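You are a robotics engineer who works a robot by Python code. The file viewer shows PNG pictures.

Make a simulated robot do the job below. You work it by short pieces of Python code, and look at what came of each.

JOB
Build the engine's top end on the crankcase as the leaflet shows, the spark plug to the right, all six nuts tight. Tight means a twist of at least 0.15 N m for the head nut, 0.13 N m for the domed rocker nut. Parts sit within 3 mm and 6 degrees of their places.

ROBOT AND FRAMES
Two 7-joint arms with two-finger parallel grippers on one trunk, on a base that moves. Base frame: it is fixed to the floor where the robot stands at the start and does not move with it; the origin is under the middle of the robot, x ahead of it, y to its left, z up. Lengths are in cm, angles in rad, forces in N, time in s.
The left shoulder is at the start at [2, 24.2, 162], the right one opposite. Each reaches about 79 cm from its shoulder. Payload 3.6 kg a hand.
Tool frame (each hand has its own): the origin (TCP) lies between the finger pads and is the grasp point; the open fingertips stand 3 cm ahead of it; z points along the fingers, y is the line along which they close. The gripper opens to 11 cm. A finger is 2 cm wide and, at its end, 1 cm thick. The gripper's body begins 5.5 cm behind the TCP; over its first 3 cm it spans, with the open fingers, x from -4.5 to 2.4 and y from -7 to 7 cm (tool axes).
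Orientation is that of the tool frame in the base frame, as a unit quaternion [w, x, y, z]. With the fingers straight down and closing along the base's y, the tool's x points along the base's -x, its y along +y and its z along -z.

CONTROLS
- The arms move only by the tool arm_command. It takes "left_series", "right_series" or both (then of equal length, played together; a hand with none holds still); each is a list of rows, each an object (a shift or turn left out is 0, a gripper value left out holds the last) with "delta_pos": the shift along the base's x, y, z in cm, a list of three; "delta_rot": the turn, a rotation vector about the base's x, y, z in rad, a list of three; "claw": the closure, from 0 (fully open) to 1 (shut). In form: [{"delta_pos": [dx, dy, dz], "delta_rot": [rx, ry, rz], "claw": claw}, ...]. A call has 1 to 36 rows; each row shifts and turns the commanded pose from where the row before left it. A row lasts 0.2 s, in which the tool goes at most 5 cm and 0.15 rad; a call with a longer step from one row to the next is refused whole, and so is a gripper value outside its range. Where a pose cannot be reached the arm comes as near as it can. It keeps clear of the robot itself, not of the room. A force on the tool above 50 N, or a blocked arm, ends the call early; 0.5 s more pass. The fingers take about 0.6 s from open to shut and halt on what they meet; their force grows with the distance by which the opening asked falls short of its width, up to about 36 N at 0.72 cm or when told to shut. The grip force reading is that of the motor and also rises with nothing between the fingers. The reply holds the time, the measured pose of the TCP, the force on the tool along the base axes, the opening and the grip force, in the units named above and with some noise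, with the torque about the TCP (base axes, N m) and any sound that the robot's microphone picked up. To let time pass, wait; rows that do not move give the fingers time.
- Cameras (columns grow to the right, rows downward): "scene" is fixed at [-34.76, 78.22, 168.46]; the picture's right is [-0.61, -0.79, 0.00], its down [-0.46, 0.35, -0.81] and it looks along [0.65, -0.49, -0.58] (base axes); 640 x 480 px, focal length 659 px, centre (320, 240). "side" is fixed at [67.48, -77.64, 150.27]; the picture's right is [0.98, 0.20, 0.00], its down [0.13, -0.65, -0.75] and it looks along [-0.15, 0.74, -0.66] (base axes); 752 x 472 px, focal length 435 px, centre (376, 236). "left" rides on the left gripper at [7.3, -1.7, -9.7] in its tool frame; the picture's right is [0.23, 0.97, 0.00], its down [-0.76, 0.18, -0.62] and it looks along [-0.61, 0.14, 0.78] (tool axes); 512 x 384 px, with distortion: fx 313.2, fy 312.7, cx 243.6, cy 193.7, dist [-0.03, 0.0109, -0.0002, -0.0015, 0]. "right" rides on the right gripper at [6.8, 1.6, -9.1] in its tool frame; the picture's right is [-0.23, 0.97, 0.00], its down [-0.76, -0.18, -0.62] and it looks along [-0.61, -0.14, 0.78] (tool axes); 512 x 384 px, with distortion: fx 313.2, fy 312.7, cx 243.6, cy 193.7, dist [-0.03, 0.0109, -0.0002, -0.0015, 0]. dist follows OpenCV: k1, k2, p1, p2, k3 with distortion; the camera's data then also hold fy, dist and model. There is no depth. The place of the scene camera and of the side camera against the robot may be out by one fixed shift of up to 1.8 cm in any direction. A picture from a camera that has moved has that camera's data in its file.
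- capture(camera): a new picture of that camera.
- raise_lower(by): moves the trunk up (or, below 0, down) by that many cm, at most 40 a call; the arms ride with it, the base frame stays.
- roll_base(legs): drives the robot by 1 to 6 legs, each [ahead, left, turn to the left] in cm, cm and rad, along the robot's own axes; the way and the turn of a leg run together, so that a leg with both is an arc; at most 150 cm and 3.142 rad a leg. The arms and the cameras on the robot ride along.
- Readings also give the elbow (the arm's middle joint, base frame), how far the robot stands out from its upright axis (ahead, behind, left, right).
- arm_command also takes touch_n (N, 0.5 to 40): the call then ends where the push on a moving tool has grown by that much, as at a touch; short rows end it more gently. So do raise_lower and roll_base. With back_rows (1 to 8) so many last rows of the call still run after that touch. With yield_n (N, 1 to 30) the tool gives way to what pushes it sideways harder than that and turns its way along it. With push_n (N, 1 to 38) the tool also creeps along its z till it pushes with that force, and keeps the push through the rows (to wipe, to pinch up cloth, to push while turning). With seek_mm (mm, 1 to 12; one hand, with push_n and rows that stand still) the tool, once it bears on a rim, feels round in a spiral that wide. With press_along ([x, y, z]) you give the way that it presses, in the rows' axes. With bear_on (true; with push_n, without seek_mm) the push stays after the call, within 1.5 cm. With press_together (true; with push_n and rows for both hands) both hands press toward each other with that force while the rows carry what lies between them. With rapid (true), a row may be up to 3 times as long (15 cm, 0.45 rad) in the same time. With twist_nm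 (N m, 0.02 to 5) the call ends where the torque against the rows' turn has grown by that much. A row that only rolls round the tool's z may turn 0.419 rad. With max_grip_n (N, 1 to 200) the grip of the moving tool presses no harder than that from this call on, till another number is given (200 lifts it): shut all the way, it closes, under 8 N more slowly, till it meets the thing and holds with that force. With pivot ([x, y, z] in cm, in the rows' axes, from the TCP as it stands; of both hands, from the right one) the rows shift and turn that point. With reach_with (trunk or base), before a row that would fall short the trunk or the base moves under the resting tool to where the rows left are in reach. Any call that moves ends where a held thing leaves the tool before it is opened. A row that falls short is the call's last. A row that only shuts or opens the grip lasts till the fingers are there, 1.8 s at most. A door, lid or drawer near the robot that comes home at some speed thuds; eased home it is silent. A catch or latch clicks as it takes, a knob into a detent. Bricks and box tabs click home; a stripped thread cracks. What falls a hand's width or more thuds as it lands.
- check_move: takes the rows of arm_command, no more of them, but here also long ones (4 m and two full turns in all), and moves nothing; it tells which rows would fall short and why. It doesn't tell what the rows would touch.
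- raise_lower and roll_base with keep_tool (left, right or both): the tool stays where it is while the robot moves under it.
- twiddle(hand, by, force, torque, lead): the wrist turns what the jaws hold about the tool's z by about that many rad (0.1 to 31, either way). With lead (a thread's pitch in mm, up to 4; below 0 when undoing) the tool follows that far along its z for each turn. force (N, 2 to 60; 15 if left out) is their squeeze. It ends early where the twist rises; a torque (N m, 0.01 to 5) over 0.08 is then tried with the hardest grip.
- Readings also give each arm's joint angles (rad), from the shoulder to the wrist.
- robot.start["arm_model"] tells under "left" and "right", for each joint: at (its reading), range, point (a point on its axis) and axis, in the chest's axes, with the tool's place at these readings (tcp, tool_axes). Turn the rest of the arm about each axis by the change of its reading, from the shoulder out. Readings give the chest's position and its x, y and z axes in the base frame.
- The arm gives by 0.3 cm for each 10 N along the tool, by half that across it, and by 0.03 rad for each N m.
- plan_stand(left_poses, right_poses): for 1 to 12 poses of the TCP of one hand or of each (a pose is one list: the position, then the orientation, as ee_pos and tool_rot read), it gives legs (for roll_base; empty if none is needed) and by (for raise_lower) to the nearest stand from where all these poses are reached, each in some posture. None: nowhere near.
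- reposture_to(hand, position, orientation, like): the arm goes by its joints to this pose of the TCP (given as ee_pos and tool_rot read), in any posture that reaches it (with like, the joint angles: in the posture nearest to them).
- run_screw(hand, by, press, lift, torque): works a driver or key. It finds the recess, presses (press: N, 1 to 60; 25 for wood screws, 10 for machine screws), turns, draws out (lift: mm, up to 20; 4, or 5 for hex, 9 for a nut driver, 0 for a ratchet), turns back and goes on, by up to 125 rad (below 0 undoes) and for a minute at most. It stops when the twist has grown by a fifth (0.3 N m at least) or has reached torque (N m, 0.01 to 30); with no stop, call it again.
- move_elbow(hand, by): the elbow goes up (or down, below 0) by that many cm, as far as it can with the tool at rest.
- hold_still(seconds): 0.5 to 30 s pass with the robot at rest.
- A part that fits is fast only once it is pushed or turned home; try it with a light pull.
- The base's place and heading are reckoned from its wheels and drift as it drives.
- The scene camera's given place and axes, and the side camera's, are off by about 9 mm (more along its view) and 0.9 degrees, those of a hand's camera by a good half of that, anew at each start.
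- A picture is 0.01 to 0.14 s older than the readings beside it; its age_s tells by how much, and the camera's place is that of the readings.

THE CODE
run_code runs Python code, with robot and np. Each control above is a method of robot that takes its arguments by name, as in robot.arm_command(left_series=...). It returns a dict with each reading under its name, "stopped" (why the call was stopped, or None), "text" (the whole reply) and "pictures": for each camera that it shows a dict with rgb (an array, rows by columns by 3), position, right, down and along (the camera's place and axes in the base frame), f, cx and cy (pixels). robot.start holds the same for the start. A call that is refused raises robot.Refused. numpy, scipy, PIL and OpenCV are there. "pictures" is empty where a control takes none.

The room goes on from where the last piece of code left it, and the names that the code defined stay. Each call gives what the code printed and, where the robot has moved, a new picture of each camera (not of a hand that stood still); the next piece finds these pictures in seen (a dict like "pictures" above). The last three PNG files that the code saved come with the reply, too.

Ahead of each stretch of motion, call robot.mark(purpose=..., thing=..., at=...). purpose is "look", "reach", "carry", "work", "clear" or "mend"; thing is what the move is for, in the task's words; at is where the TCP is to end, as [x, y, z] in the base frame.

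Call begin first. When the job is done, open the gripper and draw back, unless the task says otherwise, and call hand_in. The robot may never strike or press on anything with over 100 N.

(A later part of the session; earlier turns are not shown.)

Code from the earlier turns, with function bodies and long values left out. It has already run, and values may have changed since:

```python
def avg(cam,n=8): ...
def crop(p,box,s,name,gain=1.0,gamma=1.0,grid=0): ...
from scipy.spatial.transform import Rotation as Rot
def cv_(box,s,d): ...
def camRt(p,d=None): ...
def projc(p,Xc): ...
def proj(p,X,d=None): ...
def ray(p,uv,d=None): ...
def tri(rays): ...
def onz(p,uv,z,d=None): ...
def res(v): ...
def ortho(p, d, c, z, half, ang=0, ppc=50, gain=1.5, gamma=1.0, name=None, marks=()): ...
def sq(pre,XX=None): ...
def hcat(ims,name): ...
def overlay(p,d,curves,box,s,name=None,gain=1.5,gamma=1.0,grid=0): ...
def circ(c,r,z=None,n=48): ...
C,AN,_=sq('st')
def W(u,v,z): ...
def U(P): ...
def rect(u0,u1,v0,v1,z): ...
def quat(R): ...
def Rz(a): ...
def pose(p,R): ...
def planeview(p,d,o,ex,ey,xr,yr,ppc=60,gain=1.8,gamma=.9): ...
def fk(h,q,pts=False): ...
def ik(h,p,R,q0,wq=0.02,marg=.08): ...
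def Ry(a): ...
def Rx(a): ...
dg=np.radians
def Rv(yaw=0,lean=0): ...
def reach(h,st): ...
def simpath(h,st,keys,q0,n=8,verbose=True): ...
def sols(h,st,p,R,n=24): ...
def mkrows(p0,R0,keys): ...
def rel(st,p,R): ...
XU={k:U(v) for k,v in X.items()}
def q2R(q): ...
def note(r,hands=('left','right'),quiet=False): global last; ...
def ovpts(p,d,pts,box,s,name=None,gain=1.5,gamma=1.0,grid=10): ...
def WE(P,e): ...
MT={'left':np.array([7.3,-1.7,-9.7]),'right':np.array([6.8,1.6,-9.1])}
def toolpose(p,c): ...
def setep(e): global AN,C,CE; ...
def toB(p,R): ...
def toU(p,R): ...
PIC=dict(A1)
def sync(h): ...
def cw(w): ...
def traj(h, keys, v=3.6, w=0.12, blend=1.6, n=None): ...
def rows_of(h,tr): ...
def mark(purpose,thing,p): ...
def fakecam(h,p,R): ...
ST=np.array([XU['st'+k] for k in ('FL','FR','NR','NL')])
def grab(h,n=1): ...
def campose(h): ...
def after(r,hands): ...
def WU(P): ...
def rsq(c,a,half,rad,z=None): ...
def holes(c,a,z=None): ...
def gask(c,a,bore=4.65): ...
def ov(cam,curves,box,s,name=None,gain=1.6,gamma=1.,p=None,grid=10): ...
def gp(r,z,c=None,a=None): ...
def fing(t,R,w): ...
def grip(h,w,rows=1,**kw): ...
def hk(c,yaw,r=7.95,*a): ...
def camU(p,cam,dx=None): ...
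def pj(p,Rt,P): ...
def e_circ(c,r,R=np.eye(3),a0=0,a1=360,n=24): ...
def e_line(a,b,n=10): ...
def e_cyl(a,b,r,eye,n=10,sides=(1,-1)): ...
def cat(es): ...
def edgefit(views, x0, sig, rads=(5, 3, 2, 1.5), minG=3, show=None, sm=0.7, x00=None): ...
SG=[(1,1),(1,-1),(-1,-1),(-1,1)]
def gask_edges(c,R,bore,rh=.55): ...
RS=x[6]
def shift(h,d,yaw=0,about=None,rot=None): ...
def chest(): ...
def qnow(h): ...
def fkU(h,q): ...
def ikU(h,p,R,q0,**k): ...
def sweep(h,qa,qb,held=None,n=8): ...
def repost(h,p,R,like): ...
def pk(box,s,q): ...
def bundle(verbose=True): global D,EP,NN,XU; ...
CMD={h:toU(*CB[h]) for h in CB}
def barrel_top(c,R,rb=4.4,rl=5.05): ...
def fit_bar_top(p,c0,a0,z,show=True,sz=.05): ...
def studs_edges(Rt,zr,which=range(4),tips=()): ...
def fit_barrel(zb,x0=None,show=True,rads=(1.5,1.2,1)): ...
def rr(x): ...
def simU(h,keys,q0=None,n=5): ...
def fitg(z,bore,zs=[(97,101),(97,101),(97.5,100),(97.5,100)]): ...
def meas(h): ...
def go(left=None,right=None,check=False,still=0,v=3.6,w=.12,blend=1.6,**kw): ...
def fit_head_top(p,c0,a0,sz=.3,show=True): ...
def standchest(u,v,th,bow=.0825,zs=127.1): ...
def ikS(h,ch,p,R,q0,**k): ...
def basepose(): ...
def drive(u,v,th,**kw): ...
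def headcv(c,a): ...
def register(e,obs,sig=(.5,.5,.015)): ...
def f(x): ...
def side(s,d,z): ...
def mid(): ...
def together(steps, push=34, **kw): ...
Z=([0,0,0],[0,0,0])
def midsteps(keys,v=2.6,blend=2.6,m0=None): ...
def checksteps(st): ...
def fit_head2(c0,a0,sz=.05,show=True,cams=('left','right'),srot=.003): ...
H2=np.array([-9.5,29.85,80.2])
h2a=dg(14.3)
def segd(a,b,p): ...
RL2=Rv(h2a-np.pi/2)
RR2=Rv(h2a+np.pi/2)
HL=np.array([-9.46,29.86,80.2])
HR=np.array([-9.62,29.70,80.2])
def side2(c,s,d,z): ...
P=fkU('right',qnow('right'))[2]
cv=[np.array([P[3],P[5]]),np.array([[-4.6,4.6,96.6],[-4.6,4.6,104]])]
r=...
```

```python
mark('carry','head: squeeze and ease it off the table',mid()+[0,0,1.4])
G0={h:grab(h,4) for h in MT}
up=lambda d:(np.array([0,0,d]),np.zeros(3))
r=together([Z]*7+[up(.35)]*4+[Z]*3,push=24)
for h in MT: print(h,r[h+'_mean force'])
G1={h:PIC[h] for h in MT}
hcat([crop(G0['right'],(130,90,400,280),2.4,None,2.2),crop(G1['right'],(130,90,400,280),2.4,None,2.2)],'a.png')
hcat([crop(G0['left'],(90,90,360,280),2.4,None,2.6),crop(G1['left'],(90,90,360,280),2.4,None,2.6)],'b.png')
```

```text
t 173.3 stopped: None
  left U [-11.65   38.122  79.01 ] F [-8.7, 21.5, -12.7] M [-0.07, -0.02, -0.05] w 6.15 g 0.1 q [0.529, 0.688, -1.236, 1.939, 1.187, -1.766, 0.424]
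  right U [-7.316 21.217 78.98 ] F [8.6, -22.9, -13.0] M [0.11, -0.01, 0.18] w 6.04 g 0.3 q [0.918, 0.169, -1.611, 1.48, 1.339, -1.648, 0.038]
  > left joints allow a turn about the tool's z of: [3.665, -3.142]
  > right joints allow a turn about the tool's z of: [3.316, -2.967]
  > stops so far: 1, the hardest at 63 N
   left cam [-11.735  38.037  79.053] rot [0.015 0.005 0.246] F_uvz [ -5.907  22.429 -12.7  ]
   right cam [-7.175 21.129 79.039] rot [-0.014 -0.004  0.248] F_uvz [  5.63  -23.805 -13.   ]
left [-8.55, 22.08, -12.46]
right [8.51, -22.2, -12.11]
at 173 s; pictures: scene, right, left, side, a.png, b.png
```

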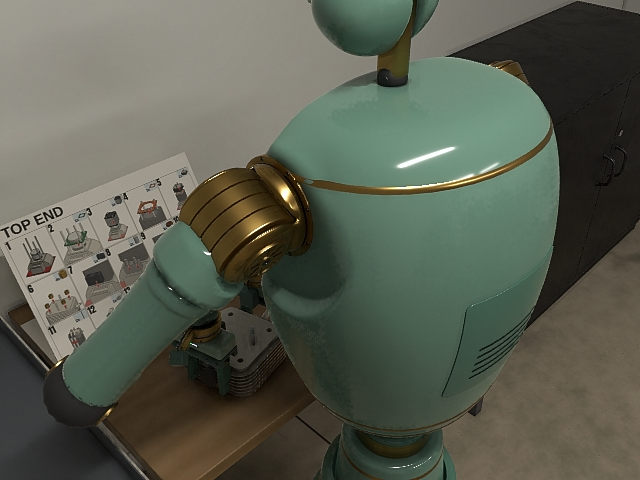

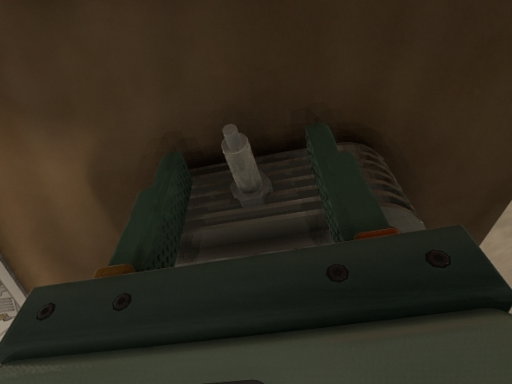

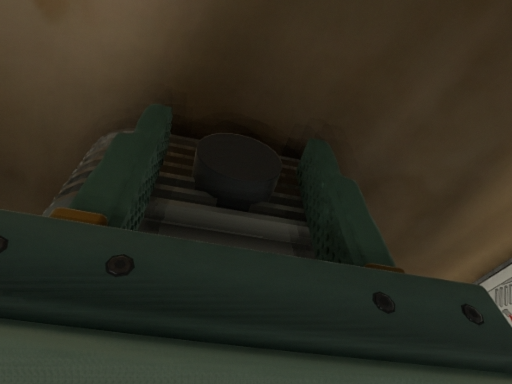

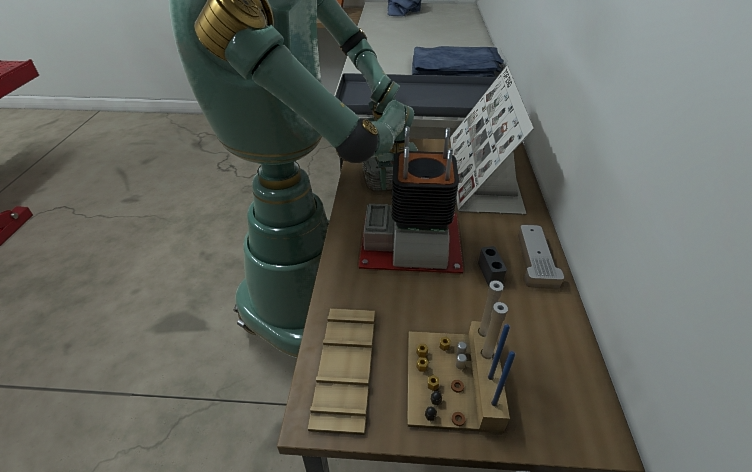

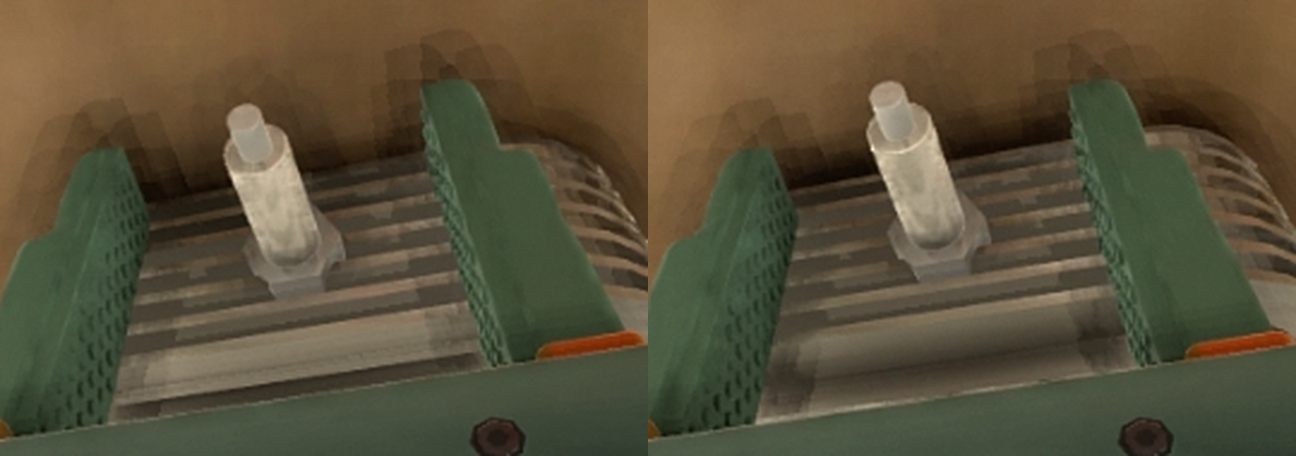

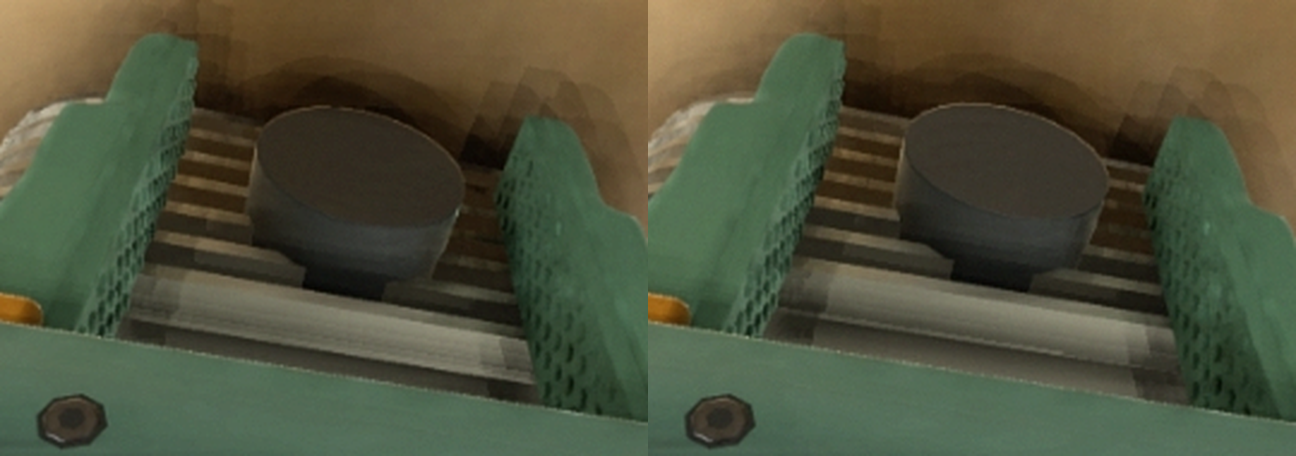

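```python
mark('carry','head: lift it',mid()+[0,0,15.2])
r=together([up(.2),up(.3),up(.4),up(.3),Z],push=30)
r=robot.raise_lower(by=14); note(r); print(r['chest position'],r['chest axes'],r['trunk travel left (down, up)'])
for h in MT: grab(h,3); p,R=campose(h); print(h,p,Rot.from_matrix(R@Rv(-np.pi/2 if h=='left' else np.pi/2).T).as_rotvec())
```

```text
t 174.6 stopped: None
  left U [-11.551  38.028  80.26 ] F [-9.3, 29.7, -11.6] M [-0.15, -0.01, 0.03] w 6.15 g 0.4 q [0.543, 0.696, -1.232, 1.974, 1.22, -1.806, 0.459]
  right U [-7.067 21.195 80.16 ] F [10.1, -29.6, -12.2] M [0.14, 0.0, 0.21] w 6.04 g 0.1 q [0.937, 0.176, -1.607, 1.515, 1.367, -1.682, 0.065]
  > left joints allow a turn about the tool's z of: [3.665, -3.142]
  > right joints allow a turn about the tool's z of: [3.316, -3.142]
  > stops so far: 1, the hardest at 63 N
   left cam [-11.553  38.012  80.188] rot [0.016 0.004 0.248] F_uvz [ -5.463  30.639 -11.6  ]
   right cam [-7.132 21.207 80.193] rot [-0.013 -0.004  0.251] F_uvz [  6.269 -30.641 -12.2  ]
t 176.8 stopped: None
  left U [-11.591  38.034  94.15 ] F [-10.8, 27.3, -12.5] M [-0.13, -0.03, -0.03] w 6.15 g 0.1 q [0.593, 0.691, -1.318, 1.906, 1.255, -1.73, 0.433]
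  right U [-7.123 21.232 94.13 ] F [9.9, -25.9, -12.2] M [0.14, 0.01, 0.1] w 6.04 g 0.1 q [0.881, 0.159, -1.574, 1.435, 1.372, -1.663, -0.012]
  > stops so far: 1, the hardest at 63 N
[16.93, 24.51, 141.04] [[0.9963, 0.0831, -0.0226], [-0.0832, 0.9965, -0.0005], [0.0224, 0.0024, 0.9997]] [-52.4, 23.9]
left [-11.639  38.037  94.204] [0.016 0.001 0.247]
right [-7.139 21.215 94.11 ] [-0.015 -0.006  0.249]
at 177 s; pictures: scene, right, left, side
```

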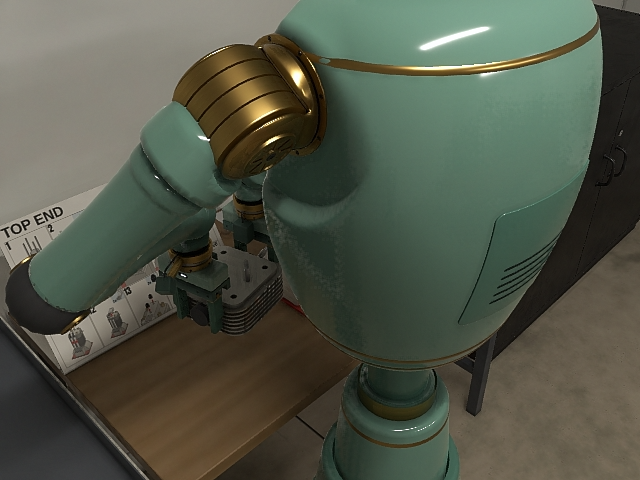

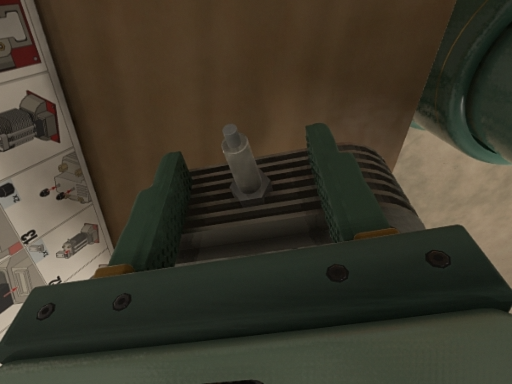

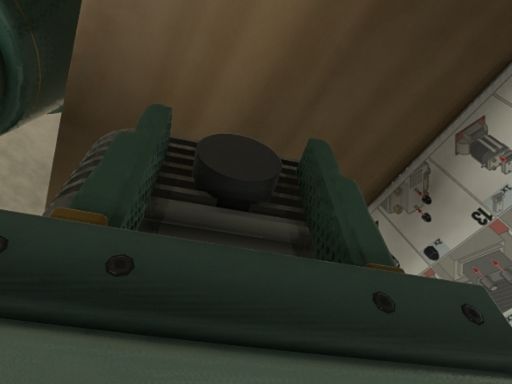

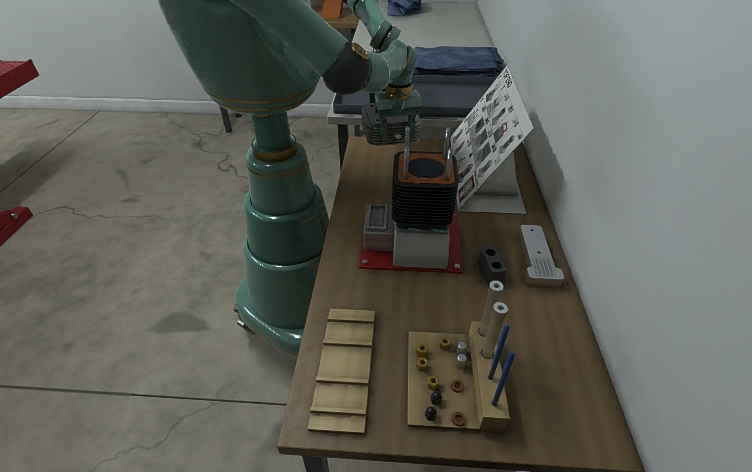

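```python
sync('left'); sync('right')
d=Rz(h2a)@[7.4,0,16.0]
for h in MT: simU(h,[(CMD[h][0]+d,CMD[h][1])])
def ramp(d,vmax,nr=3,rot=(0,0,0),nmin=1):
    d=np.array(d,float); L=np.linalg.norm(d); n=max(nmin,int(np.ceil(L/vmax))+nr)
    w_=np.minimum(1,np.minimum(np.arange(1,n+1),np.arange(n,0,-1))/(nr+1)); w_/=w_.sum()
    return [(d*x,np.array(rot,float)*x) for x in w_]
st=ramp(d,.85)
if checksteps(st):
    mark('carry','head: up over the height of the studs',mid()+d)
    r=together(st+[Z]*2,push=30); print(r['chest position'])
```

```text
[ -4.5  39.9 110.2] e 0.00 [ 0.99  0.78 -1.24  2.03  1.83 -2.05  0.58] el [-17.  66. 128.] wr [ -4.  40. 129.]
[  0.   23.  110.1] e 0.00 [ 1.21  0.1  -1.46  1.44  1.81 -1.95  0.08] el [-11.  -3. 130.] wr [ -0.  23. 129.]
24 every row is in reach
t 182.2 stopped: None
  left U [ -4.326  39.818 110.19 ] F [-10.1, 27.9, -11.8] M [-0.12, -0.05, -0.04] w 6.15 g 0.3 q [0.991, 0.78, -1.241, 2.03, 1.831, -2.046, 0.572]
  right U [  0.09   23.164 110.11 ] F [10.7, -28.7, -12.3] M [0.12, 0.04, 0.18] w 6.04 g 0.6 q [1.208, 0.105, -1.449, 1.44, 1.81, -1.955, 0.08]
  > left joints allow a turn about the tool's z of: [3.84, -2.443]
  > right joints allow a turn about the tool's z of: [2.967, -3.142]
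  > stops so far: 1, the hardest at 63 N
   left cam [ -4.227  39.964 110.152] rot [0.012 0.003 0.25 ] F_uvz [ -6.485  28.955 -11.8  ]
   right cam [  0.212  22.967 110.072] rot [-0.009 -0.003  0.252] F_uvz [  6.979 -29.824 -12.3  ]
[16.94, 24.5, 141.05]
at 182 s; pictures: scene, right, left, side
```

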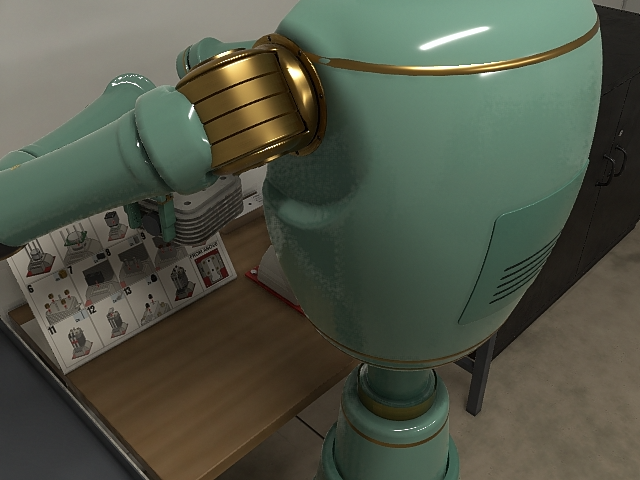

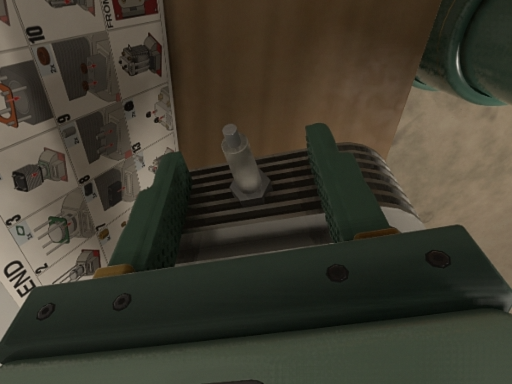

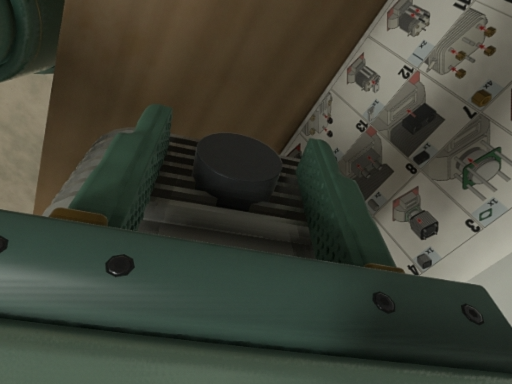

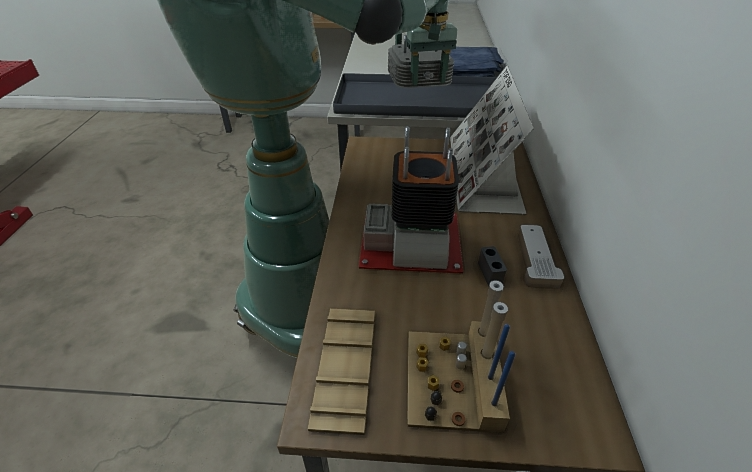

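```python
b=basepose(); bu=U([b[0],b[1],0]); bth=b[2]-AN
m=(campose('left')[0]+campose('right')[0])/2
rel=Rz(-.2505)@(m-bu); print(bu,np.degrees(bth),m,rel)
tg=-rel; th=bth-.2505; print(tg,np.degrees(th))
mark('carry','head: over the four long studs',[0,0,110.1])
r=drive(tg[0],tg[1],th)
for h in MT: grab(h,4); p,R=campose(h); print(h,p,Rot.from_matrix(R@Rv(-np.pi/2 if h=='left' else np.pi/2).T).as_rotvec())
```

```text
[-42.01  22.29   0.  ] -2.5784721554768044 [ -2.008  31.466 110.112] [ 41.028  -1.026 110.112]
[ -41.028    1.026 -110.112] -16.931064923503925
leg [  4.582 -20.844] -0.2505
t 190.1 stopped: None
  left U [ -0.086   8.287 110.24 ] F [-3.2, 29.0, -11.9] M [-0.11, 0.0, -0.03] w 6.15 g 0.2 q [0.991, 0.78, -1.241, 2.032, 1.831, -2.046, 0.572]
  right U [ -0.018  -9.102 110.12 ] F [2.5, -29.0, -13.0] M [0.07, 0.02, 0.16] w 6.04 g 0.0 q [1.21, 0.105, -1.449, 1.442, 1.812, -1.957, 0.08]
  > stops so far: 1, the hardest at 63 N
[-41.418   0.792   0.   ] -16.959712813260467
left [ -0.069   8.366 110.275] [ 0.011 -0.001 -0.004]
right [  0.199  -9.172 110.149] [-0.011 -0.003 -0.003]
at 190 s; pictures: scene, right, left, side
```

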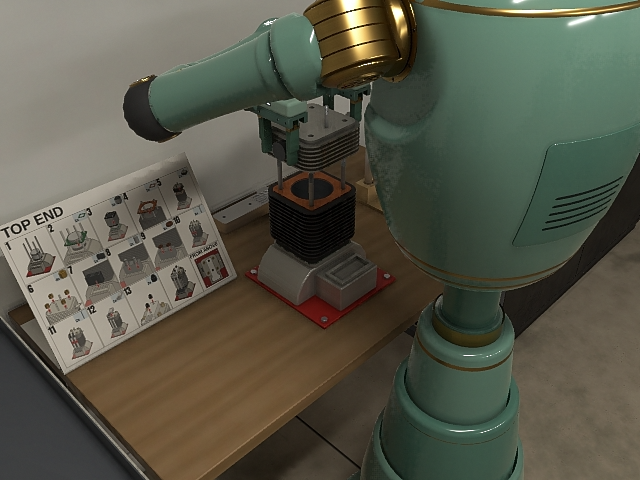

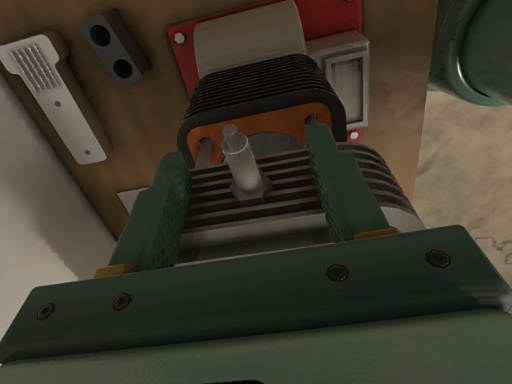

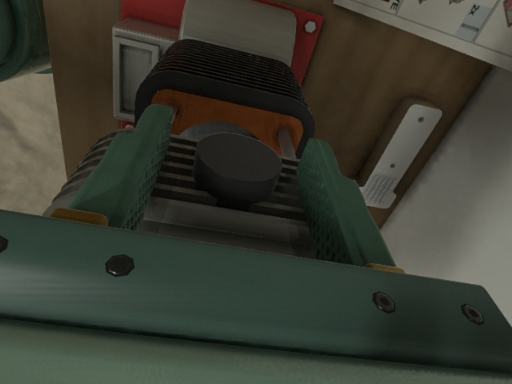

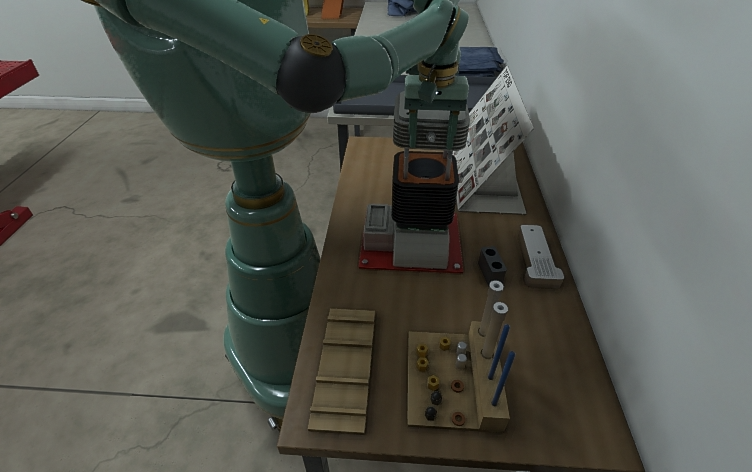

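```python
for c in ['scene','side','left','right']: grab(c,12)
hcat([crop(PIC['scene'],(250,80,380,250),5.4,None,1.7,.9,10),crop(PIC['side'],(380,75,480,205),7,None,1.7,.9,10)],'a.png')
crop(PIC['left'],(40,0,380,290),3.4,'b.png',2.6,.9,20); crop(PIC['right'],(130,0,440,270),3.6,'c.png',2.0,.9,20)
```

```text
at 190 s; pictures: a.png, b.png, c.png
```

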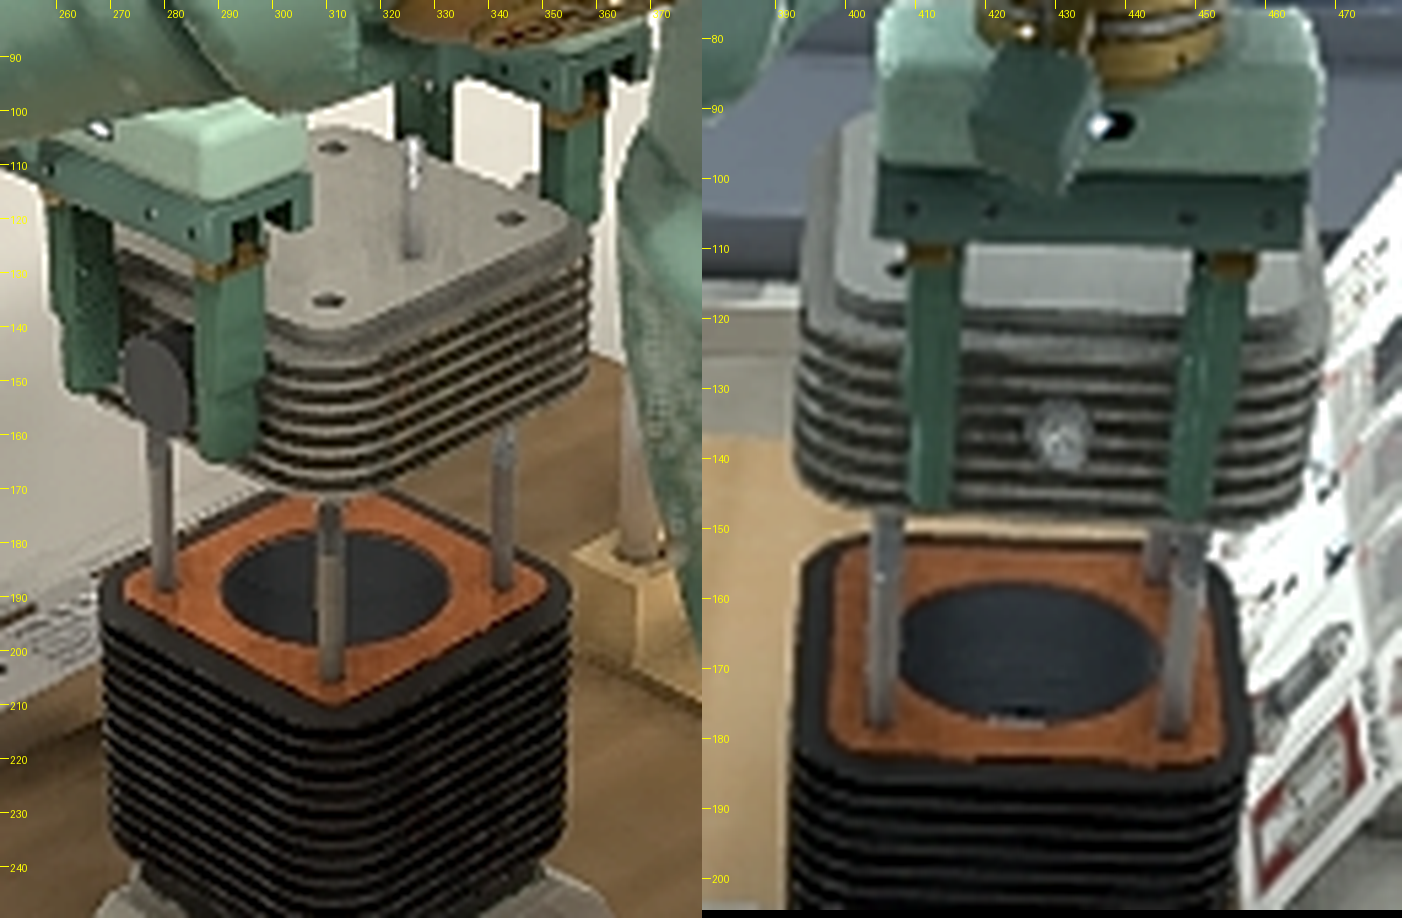

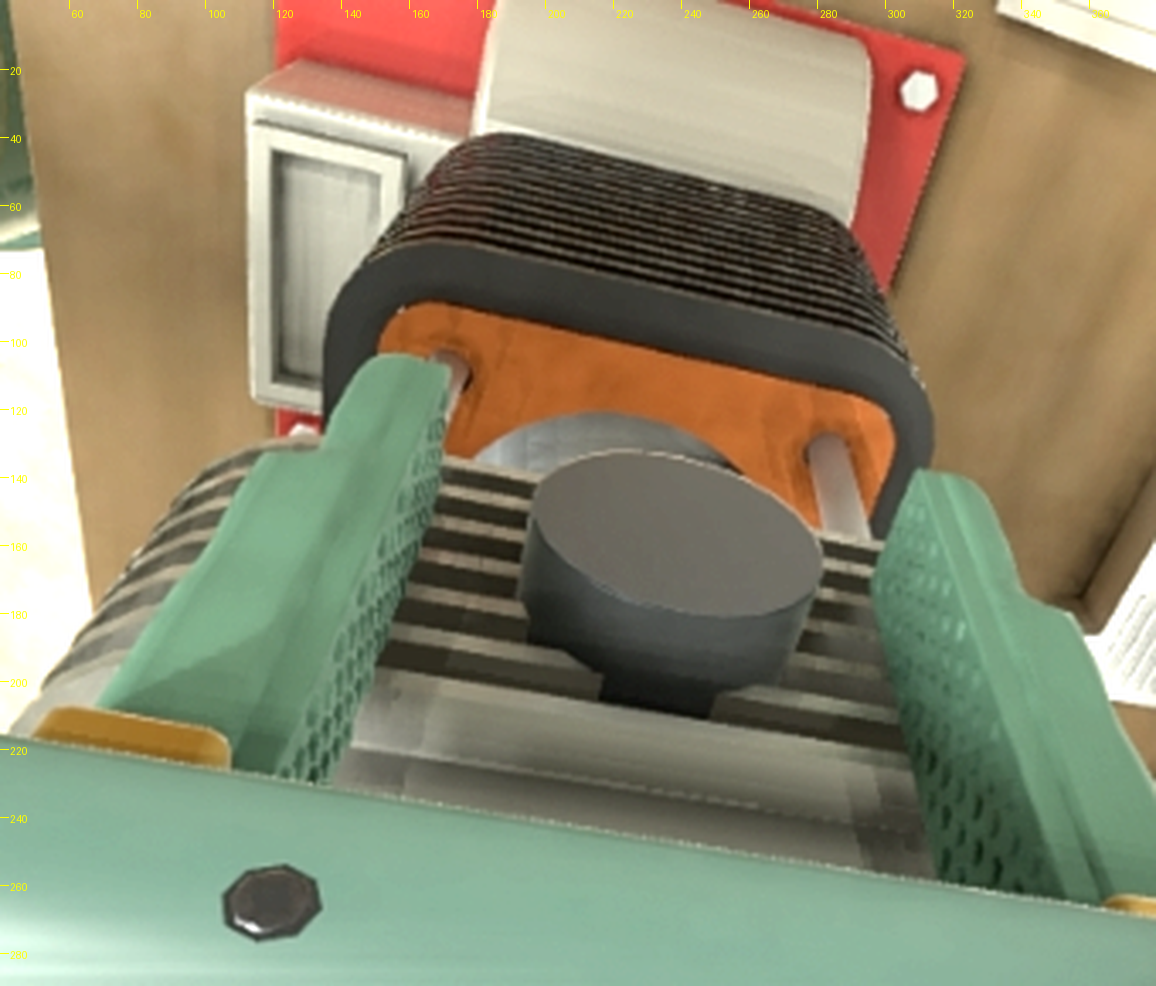

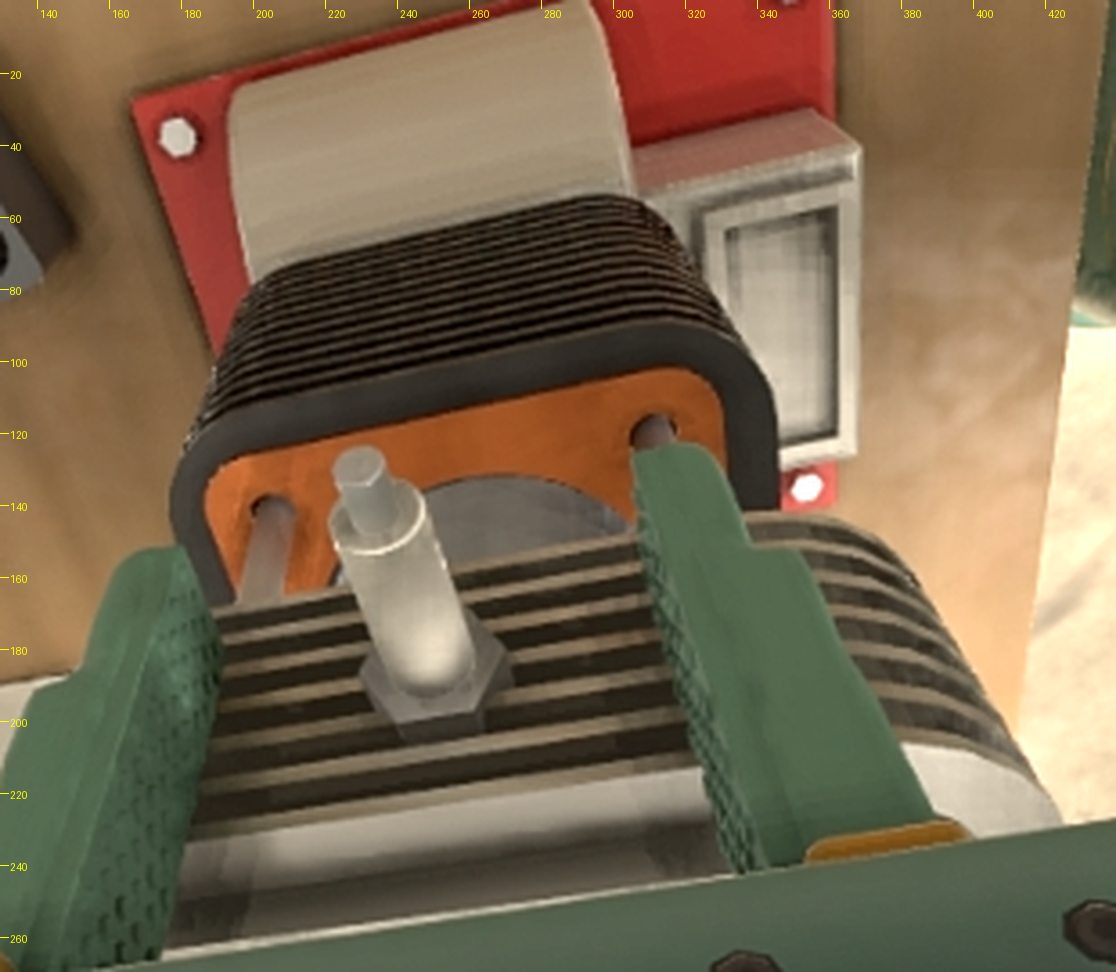

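```python
print(SG,RS,ST)
print({k:np.round(v,2).tolist() for k,v in XU.items()})
def hcurves(c,R,F=7.63,rc=2.9,pit=.93,th=.3):
    T=lambda P:np.array(P)@R.T+c
    cv=[T(rsq([0,0,0],0,F,rc)),T(rsq([0,0,5*pit+th],0,F,rc)),T(rsq([0,0,6.2],0,6.6,2.2))]
    cv+=[T(circ([4.6*a,4.6*b,6.2],.55)) for a,b in SG]
    return cv
def ecurves():
    return [rsq([0,0,96.6],0,6.1,1.4),circ([0,0,96.6],4.2)]+[np.array([[4.6*a,4.6*b,96.6],[4.6*a,4.6*b,104.1]]) for a,b in SG]+[circ([4.6*a,4.6*b,96.6],.56) for a,b in SG]
cv=hcurves(np.array([.05,-.4,105.95]),np.eye(3))+ecurves()
hcat([ov('scene',cv,(250,80,380,250),5.4,None,1.7),ov('side',cv,(380,75,480,205),7,None,1.7)],'a.png')
ov('left',cv,(40,0,380,290),3.4,'b.png',2.6); ov('right',cv,(130,0,440,270),3.6,'c.png',2.0)
```

```text
[(1, 1), (1, -1), (-1, -1), (-1, 1)] 0.4798435902625211 [[  4.586   4.593 103.717]
 [  4.587  -4.593 103.72 ]
 [ -4.587  -4.591 103.713]
 [ -4.587   4.591 103.724]]
{'bFL': [8.91, 10.0, 75.21], 'bNL': [-13.55, 9.9, 75.21], 'bNR': [-13.55, -10.03, 75.22], 'bkL': [16.54, -8.75, 78.92], 'bkR': [17.46, -13.04, 78.92], 'cFL': [-6.01, 49.76, 87.23], 'cFR': [-6.17, 40.59, 87.23], 'cNL': [-15.18, 49.96, 87.24], 'cNR': [-15.36, 40.75, 87.23], 'd1': [2.66, -45.19, 77.12], 'd2': [1.58, -48.21, 77.13], 'gFL': [-11.41, -26.34, 76.12], 'gFR': [-10.86, -35.51, 76.12], 'gNL': [-20.59, -26.84, 76.13], 'gNR': [-20.05, -36.08, 76.12], 'hFL': [-1.03, 31.56, 80.18], 'hFR': [0.09, 22.44, 80.18], 'hNL': [-10.15, 30.43, 80.19], 'hNR': [-9.02, 21.32, 80.18], 'hbF': [-0.8, 27.04, 80.21], 'hbN': [-9.14, 26.0, 80.25], 'hsF': [-0.82, 26.9, 84.54], 'hsN': [-9.22, 25.94, 84.45], 'n1': [4.81, -33.3, 76.74], 'n2': [0.21, -35.18, 76.73], 'n3': [0.22, -38.41, 76.73], 'n4': [2.16, -42.23, 76.73], 'oFL': [-10.36, -41.14, 76.11], 'oFR': [-10.33, -50.37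, 76.12], 'oNL': [-19.55, -41.12, 76.12], 'oNR': [-19.49, -50.36, 76.12], 'pkFL': [-8.72, 4.89, 81.64], 'pkFR': [-8.67, -4.88, 81.64], 'pkNL': [-13.71, 4.86, 81.62], 'pkNR': [-13.7, -4.89, 81.63], 'rk1': [29.0, -6.01, 77.05], 'rk2': [28.96, 2.43, 77.06], 'rod1': [12.28, -42.49, 94.37], 'rod2': [12.31, -47.49, 94.39], 'sbNL': [-4.58, 4.64, 82.99], 'sbNR': [-4.58, -4.6, 83.0], 'se1': [6.77, -42.17, 75.5], 'se2': [6.5, -48.56, 75.52], 'stFL': [4.6, 4.6, 103.96], 'stFR': [4.6, -4.6, 103.97], 'stNL': [-4.6, 4.6, 103.96], 'stNR': [-4.6, -4.6, 103.96], 'tp1': [7.97, -34.72, 77.74], 'tp2': [7.72, -37.58, 77.69], 'trNL': [-2.47, -30.01, 74.8], 'trNR': [-2.35, -50.08, 74.79], 'tu1': [12.28, -32.45, 92.95], 'bFR': [8.96, -9.98, 75.2], 'tu2': [12.25, -37.52, 92.98]}
at 190 s; pictures: a.png, b.png, c.png
```

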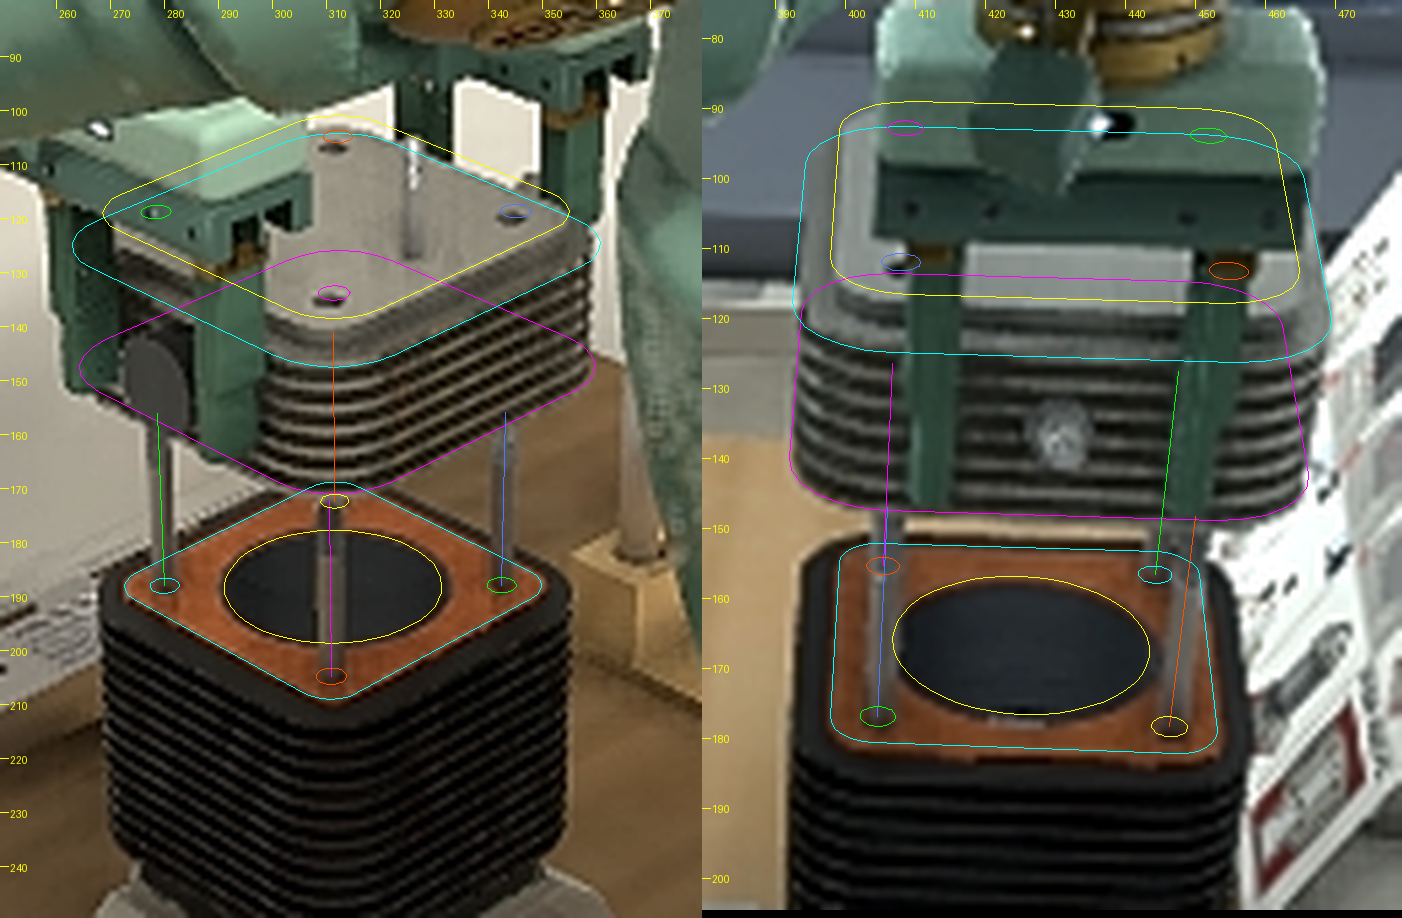

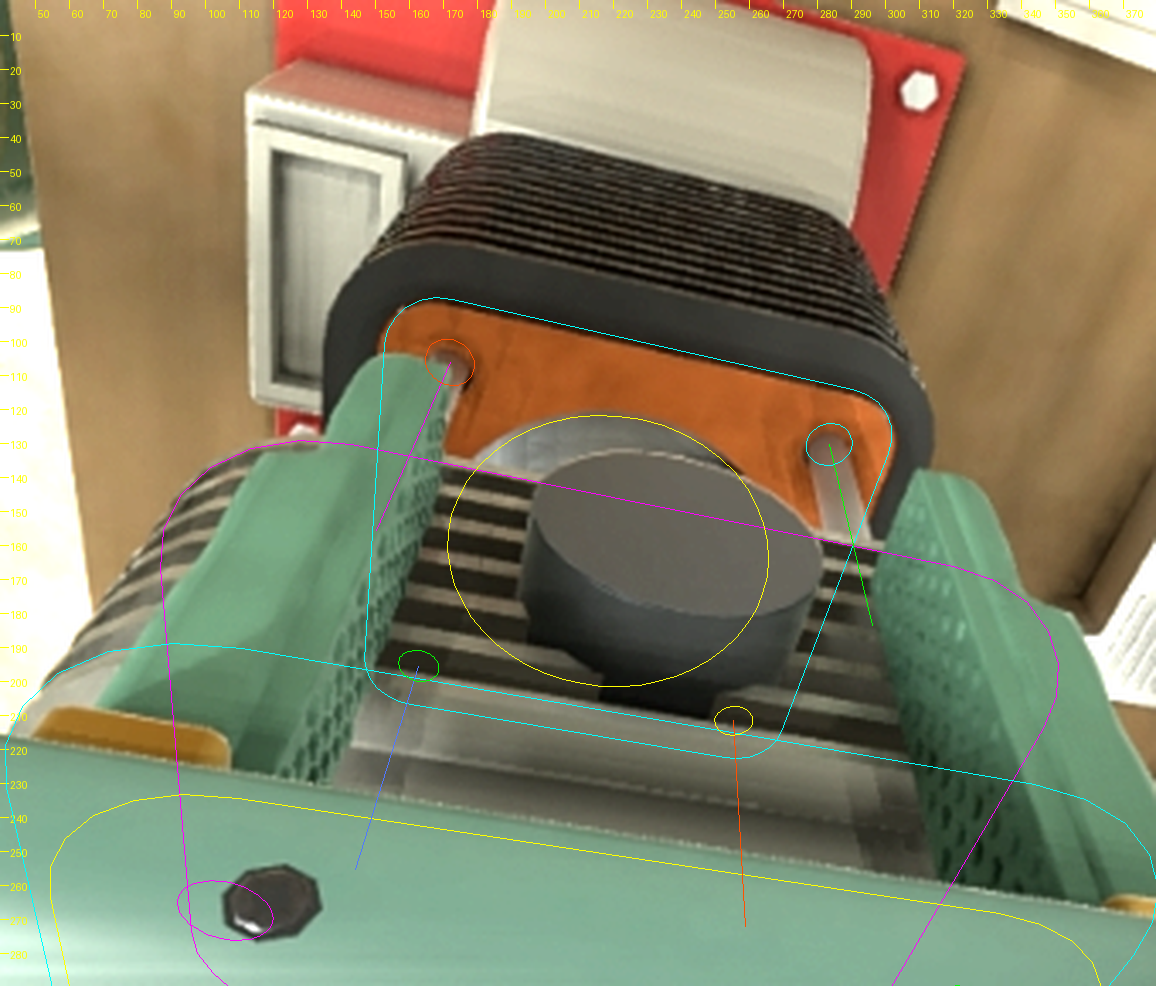

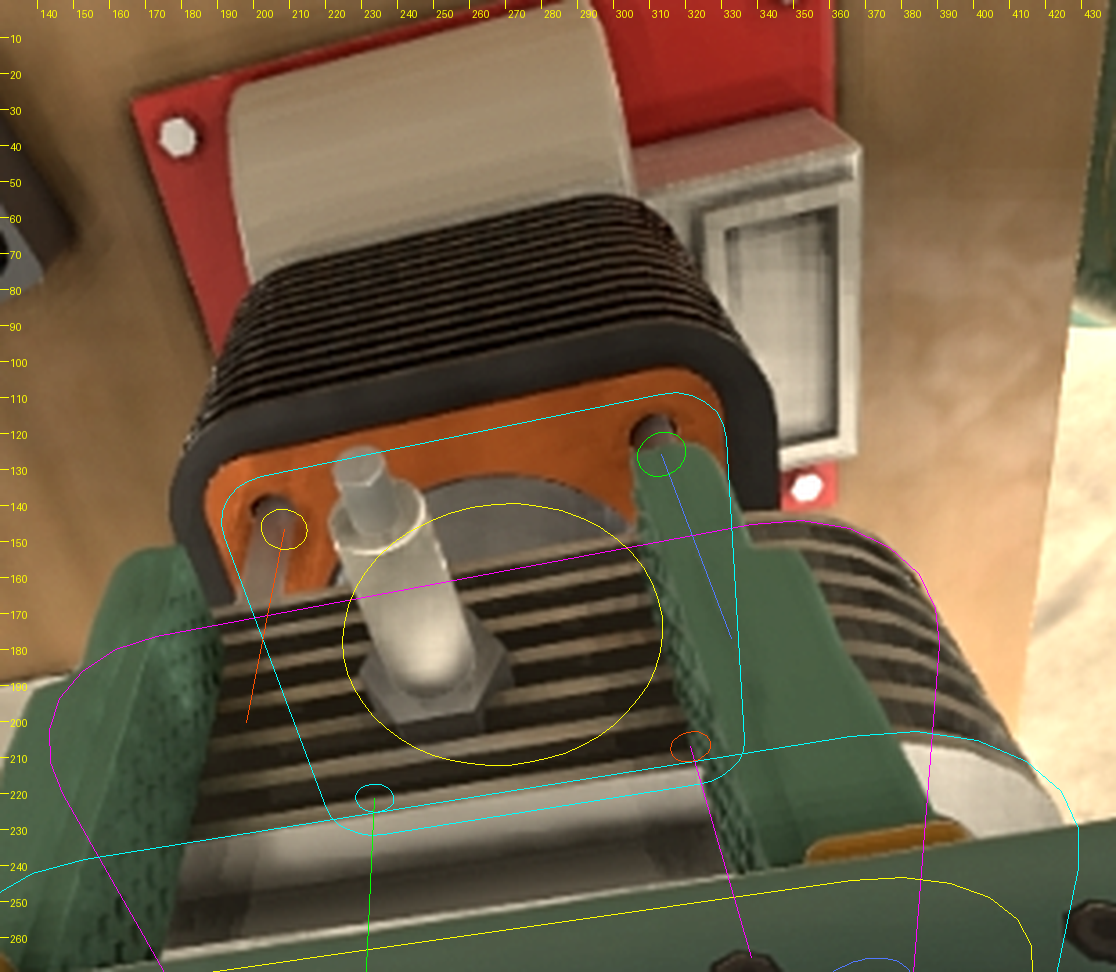

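```python
from matplotlib.path import Path as MPath
```

```text
Traceback (most recent call last):
  File "code89", line 2, in <module>
    from matplotlib.path import Path as MPath
ModuleNotFoundError: No module named 'matplotlib'
at 190 s; pictures: none, as the robot has not moved
```

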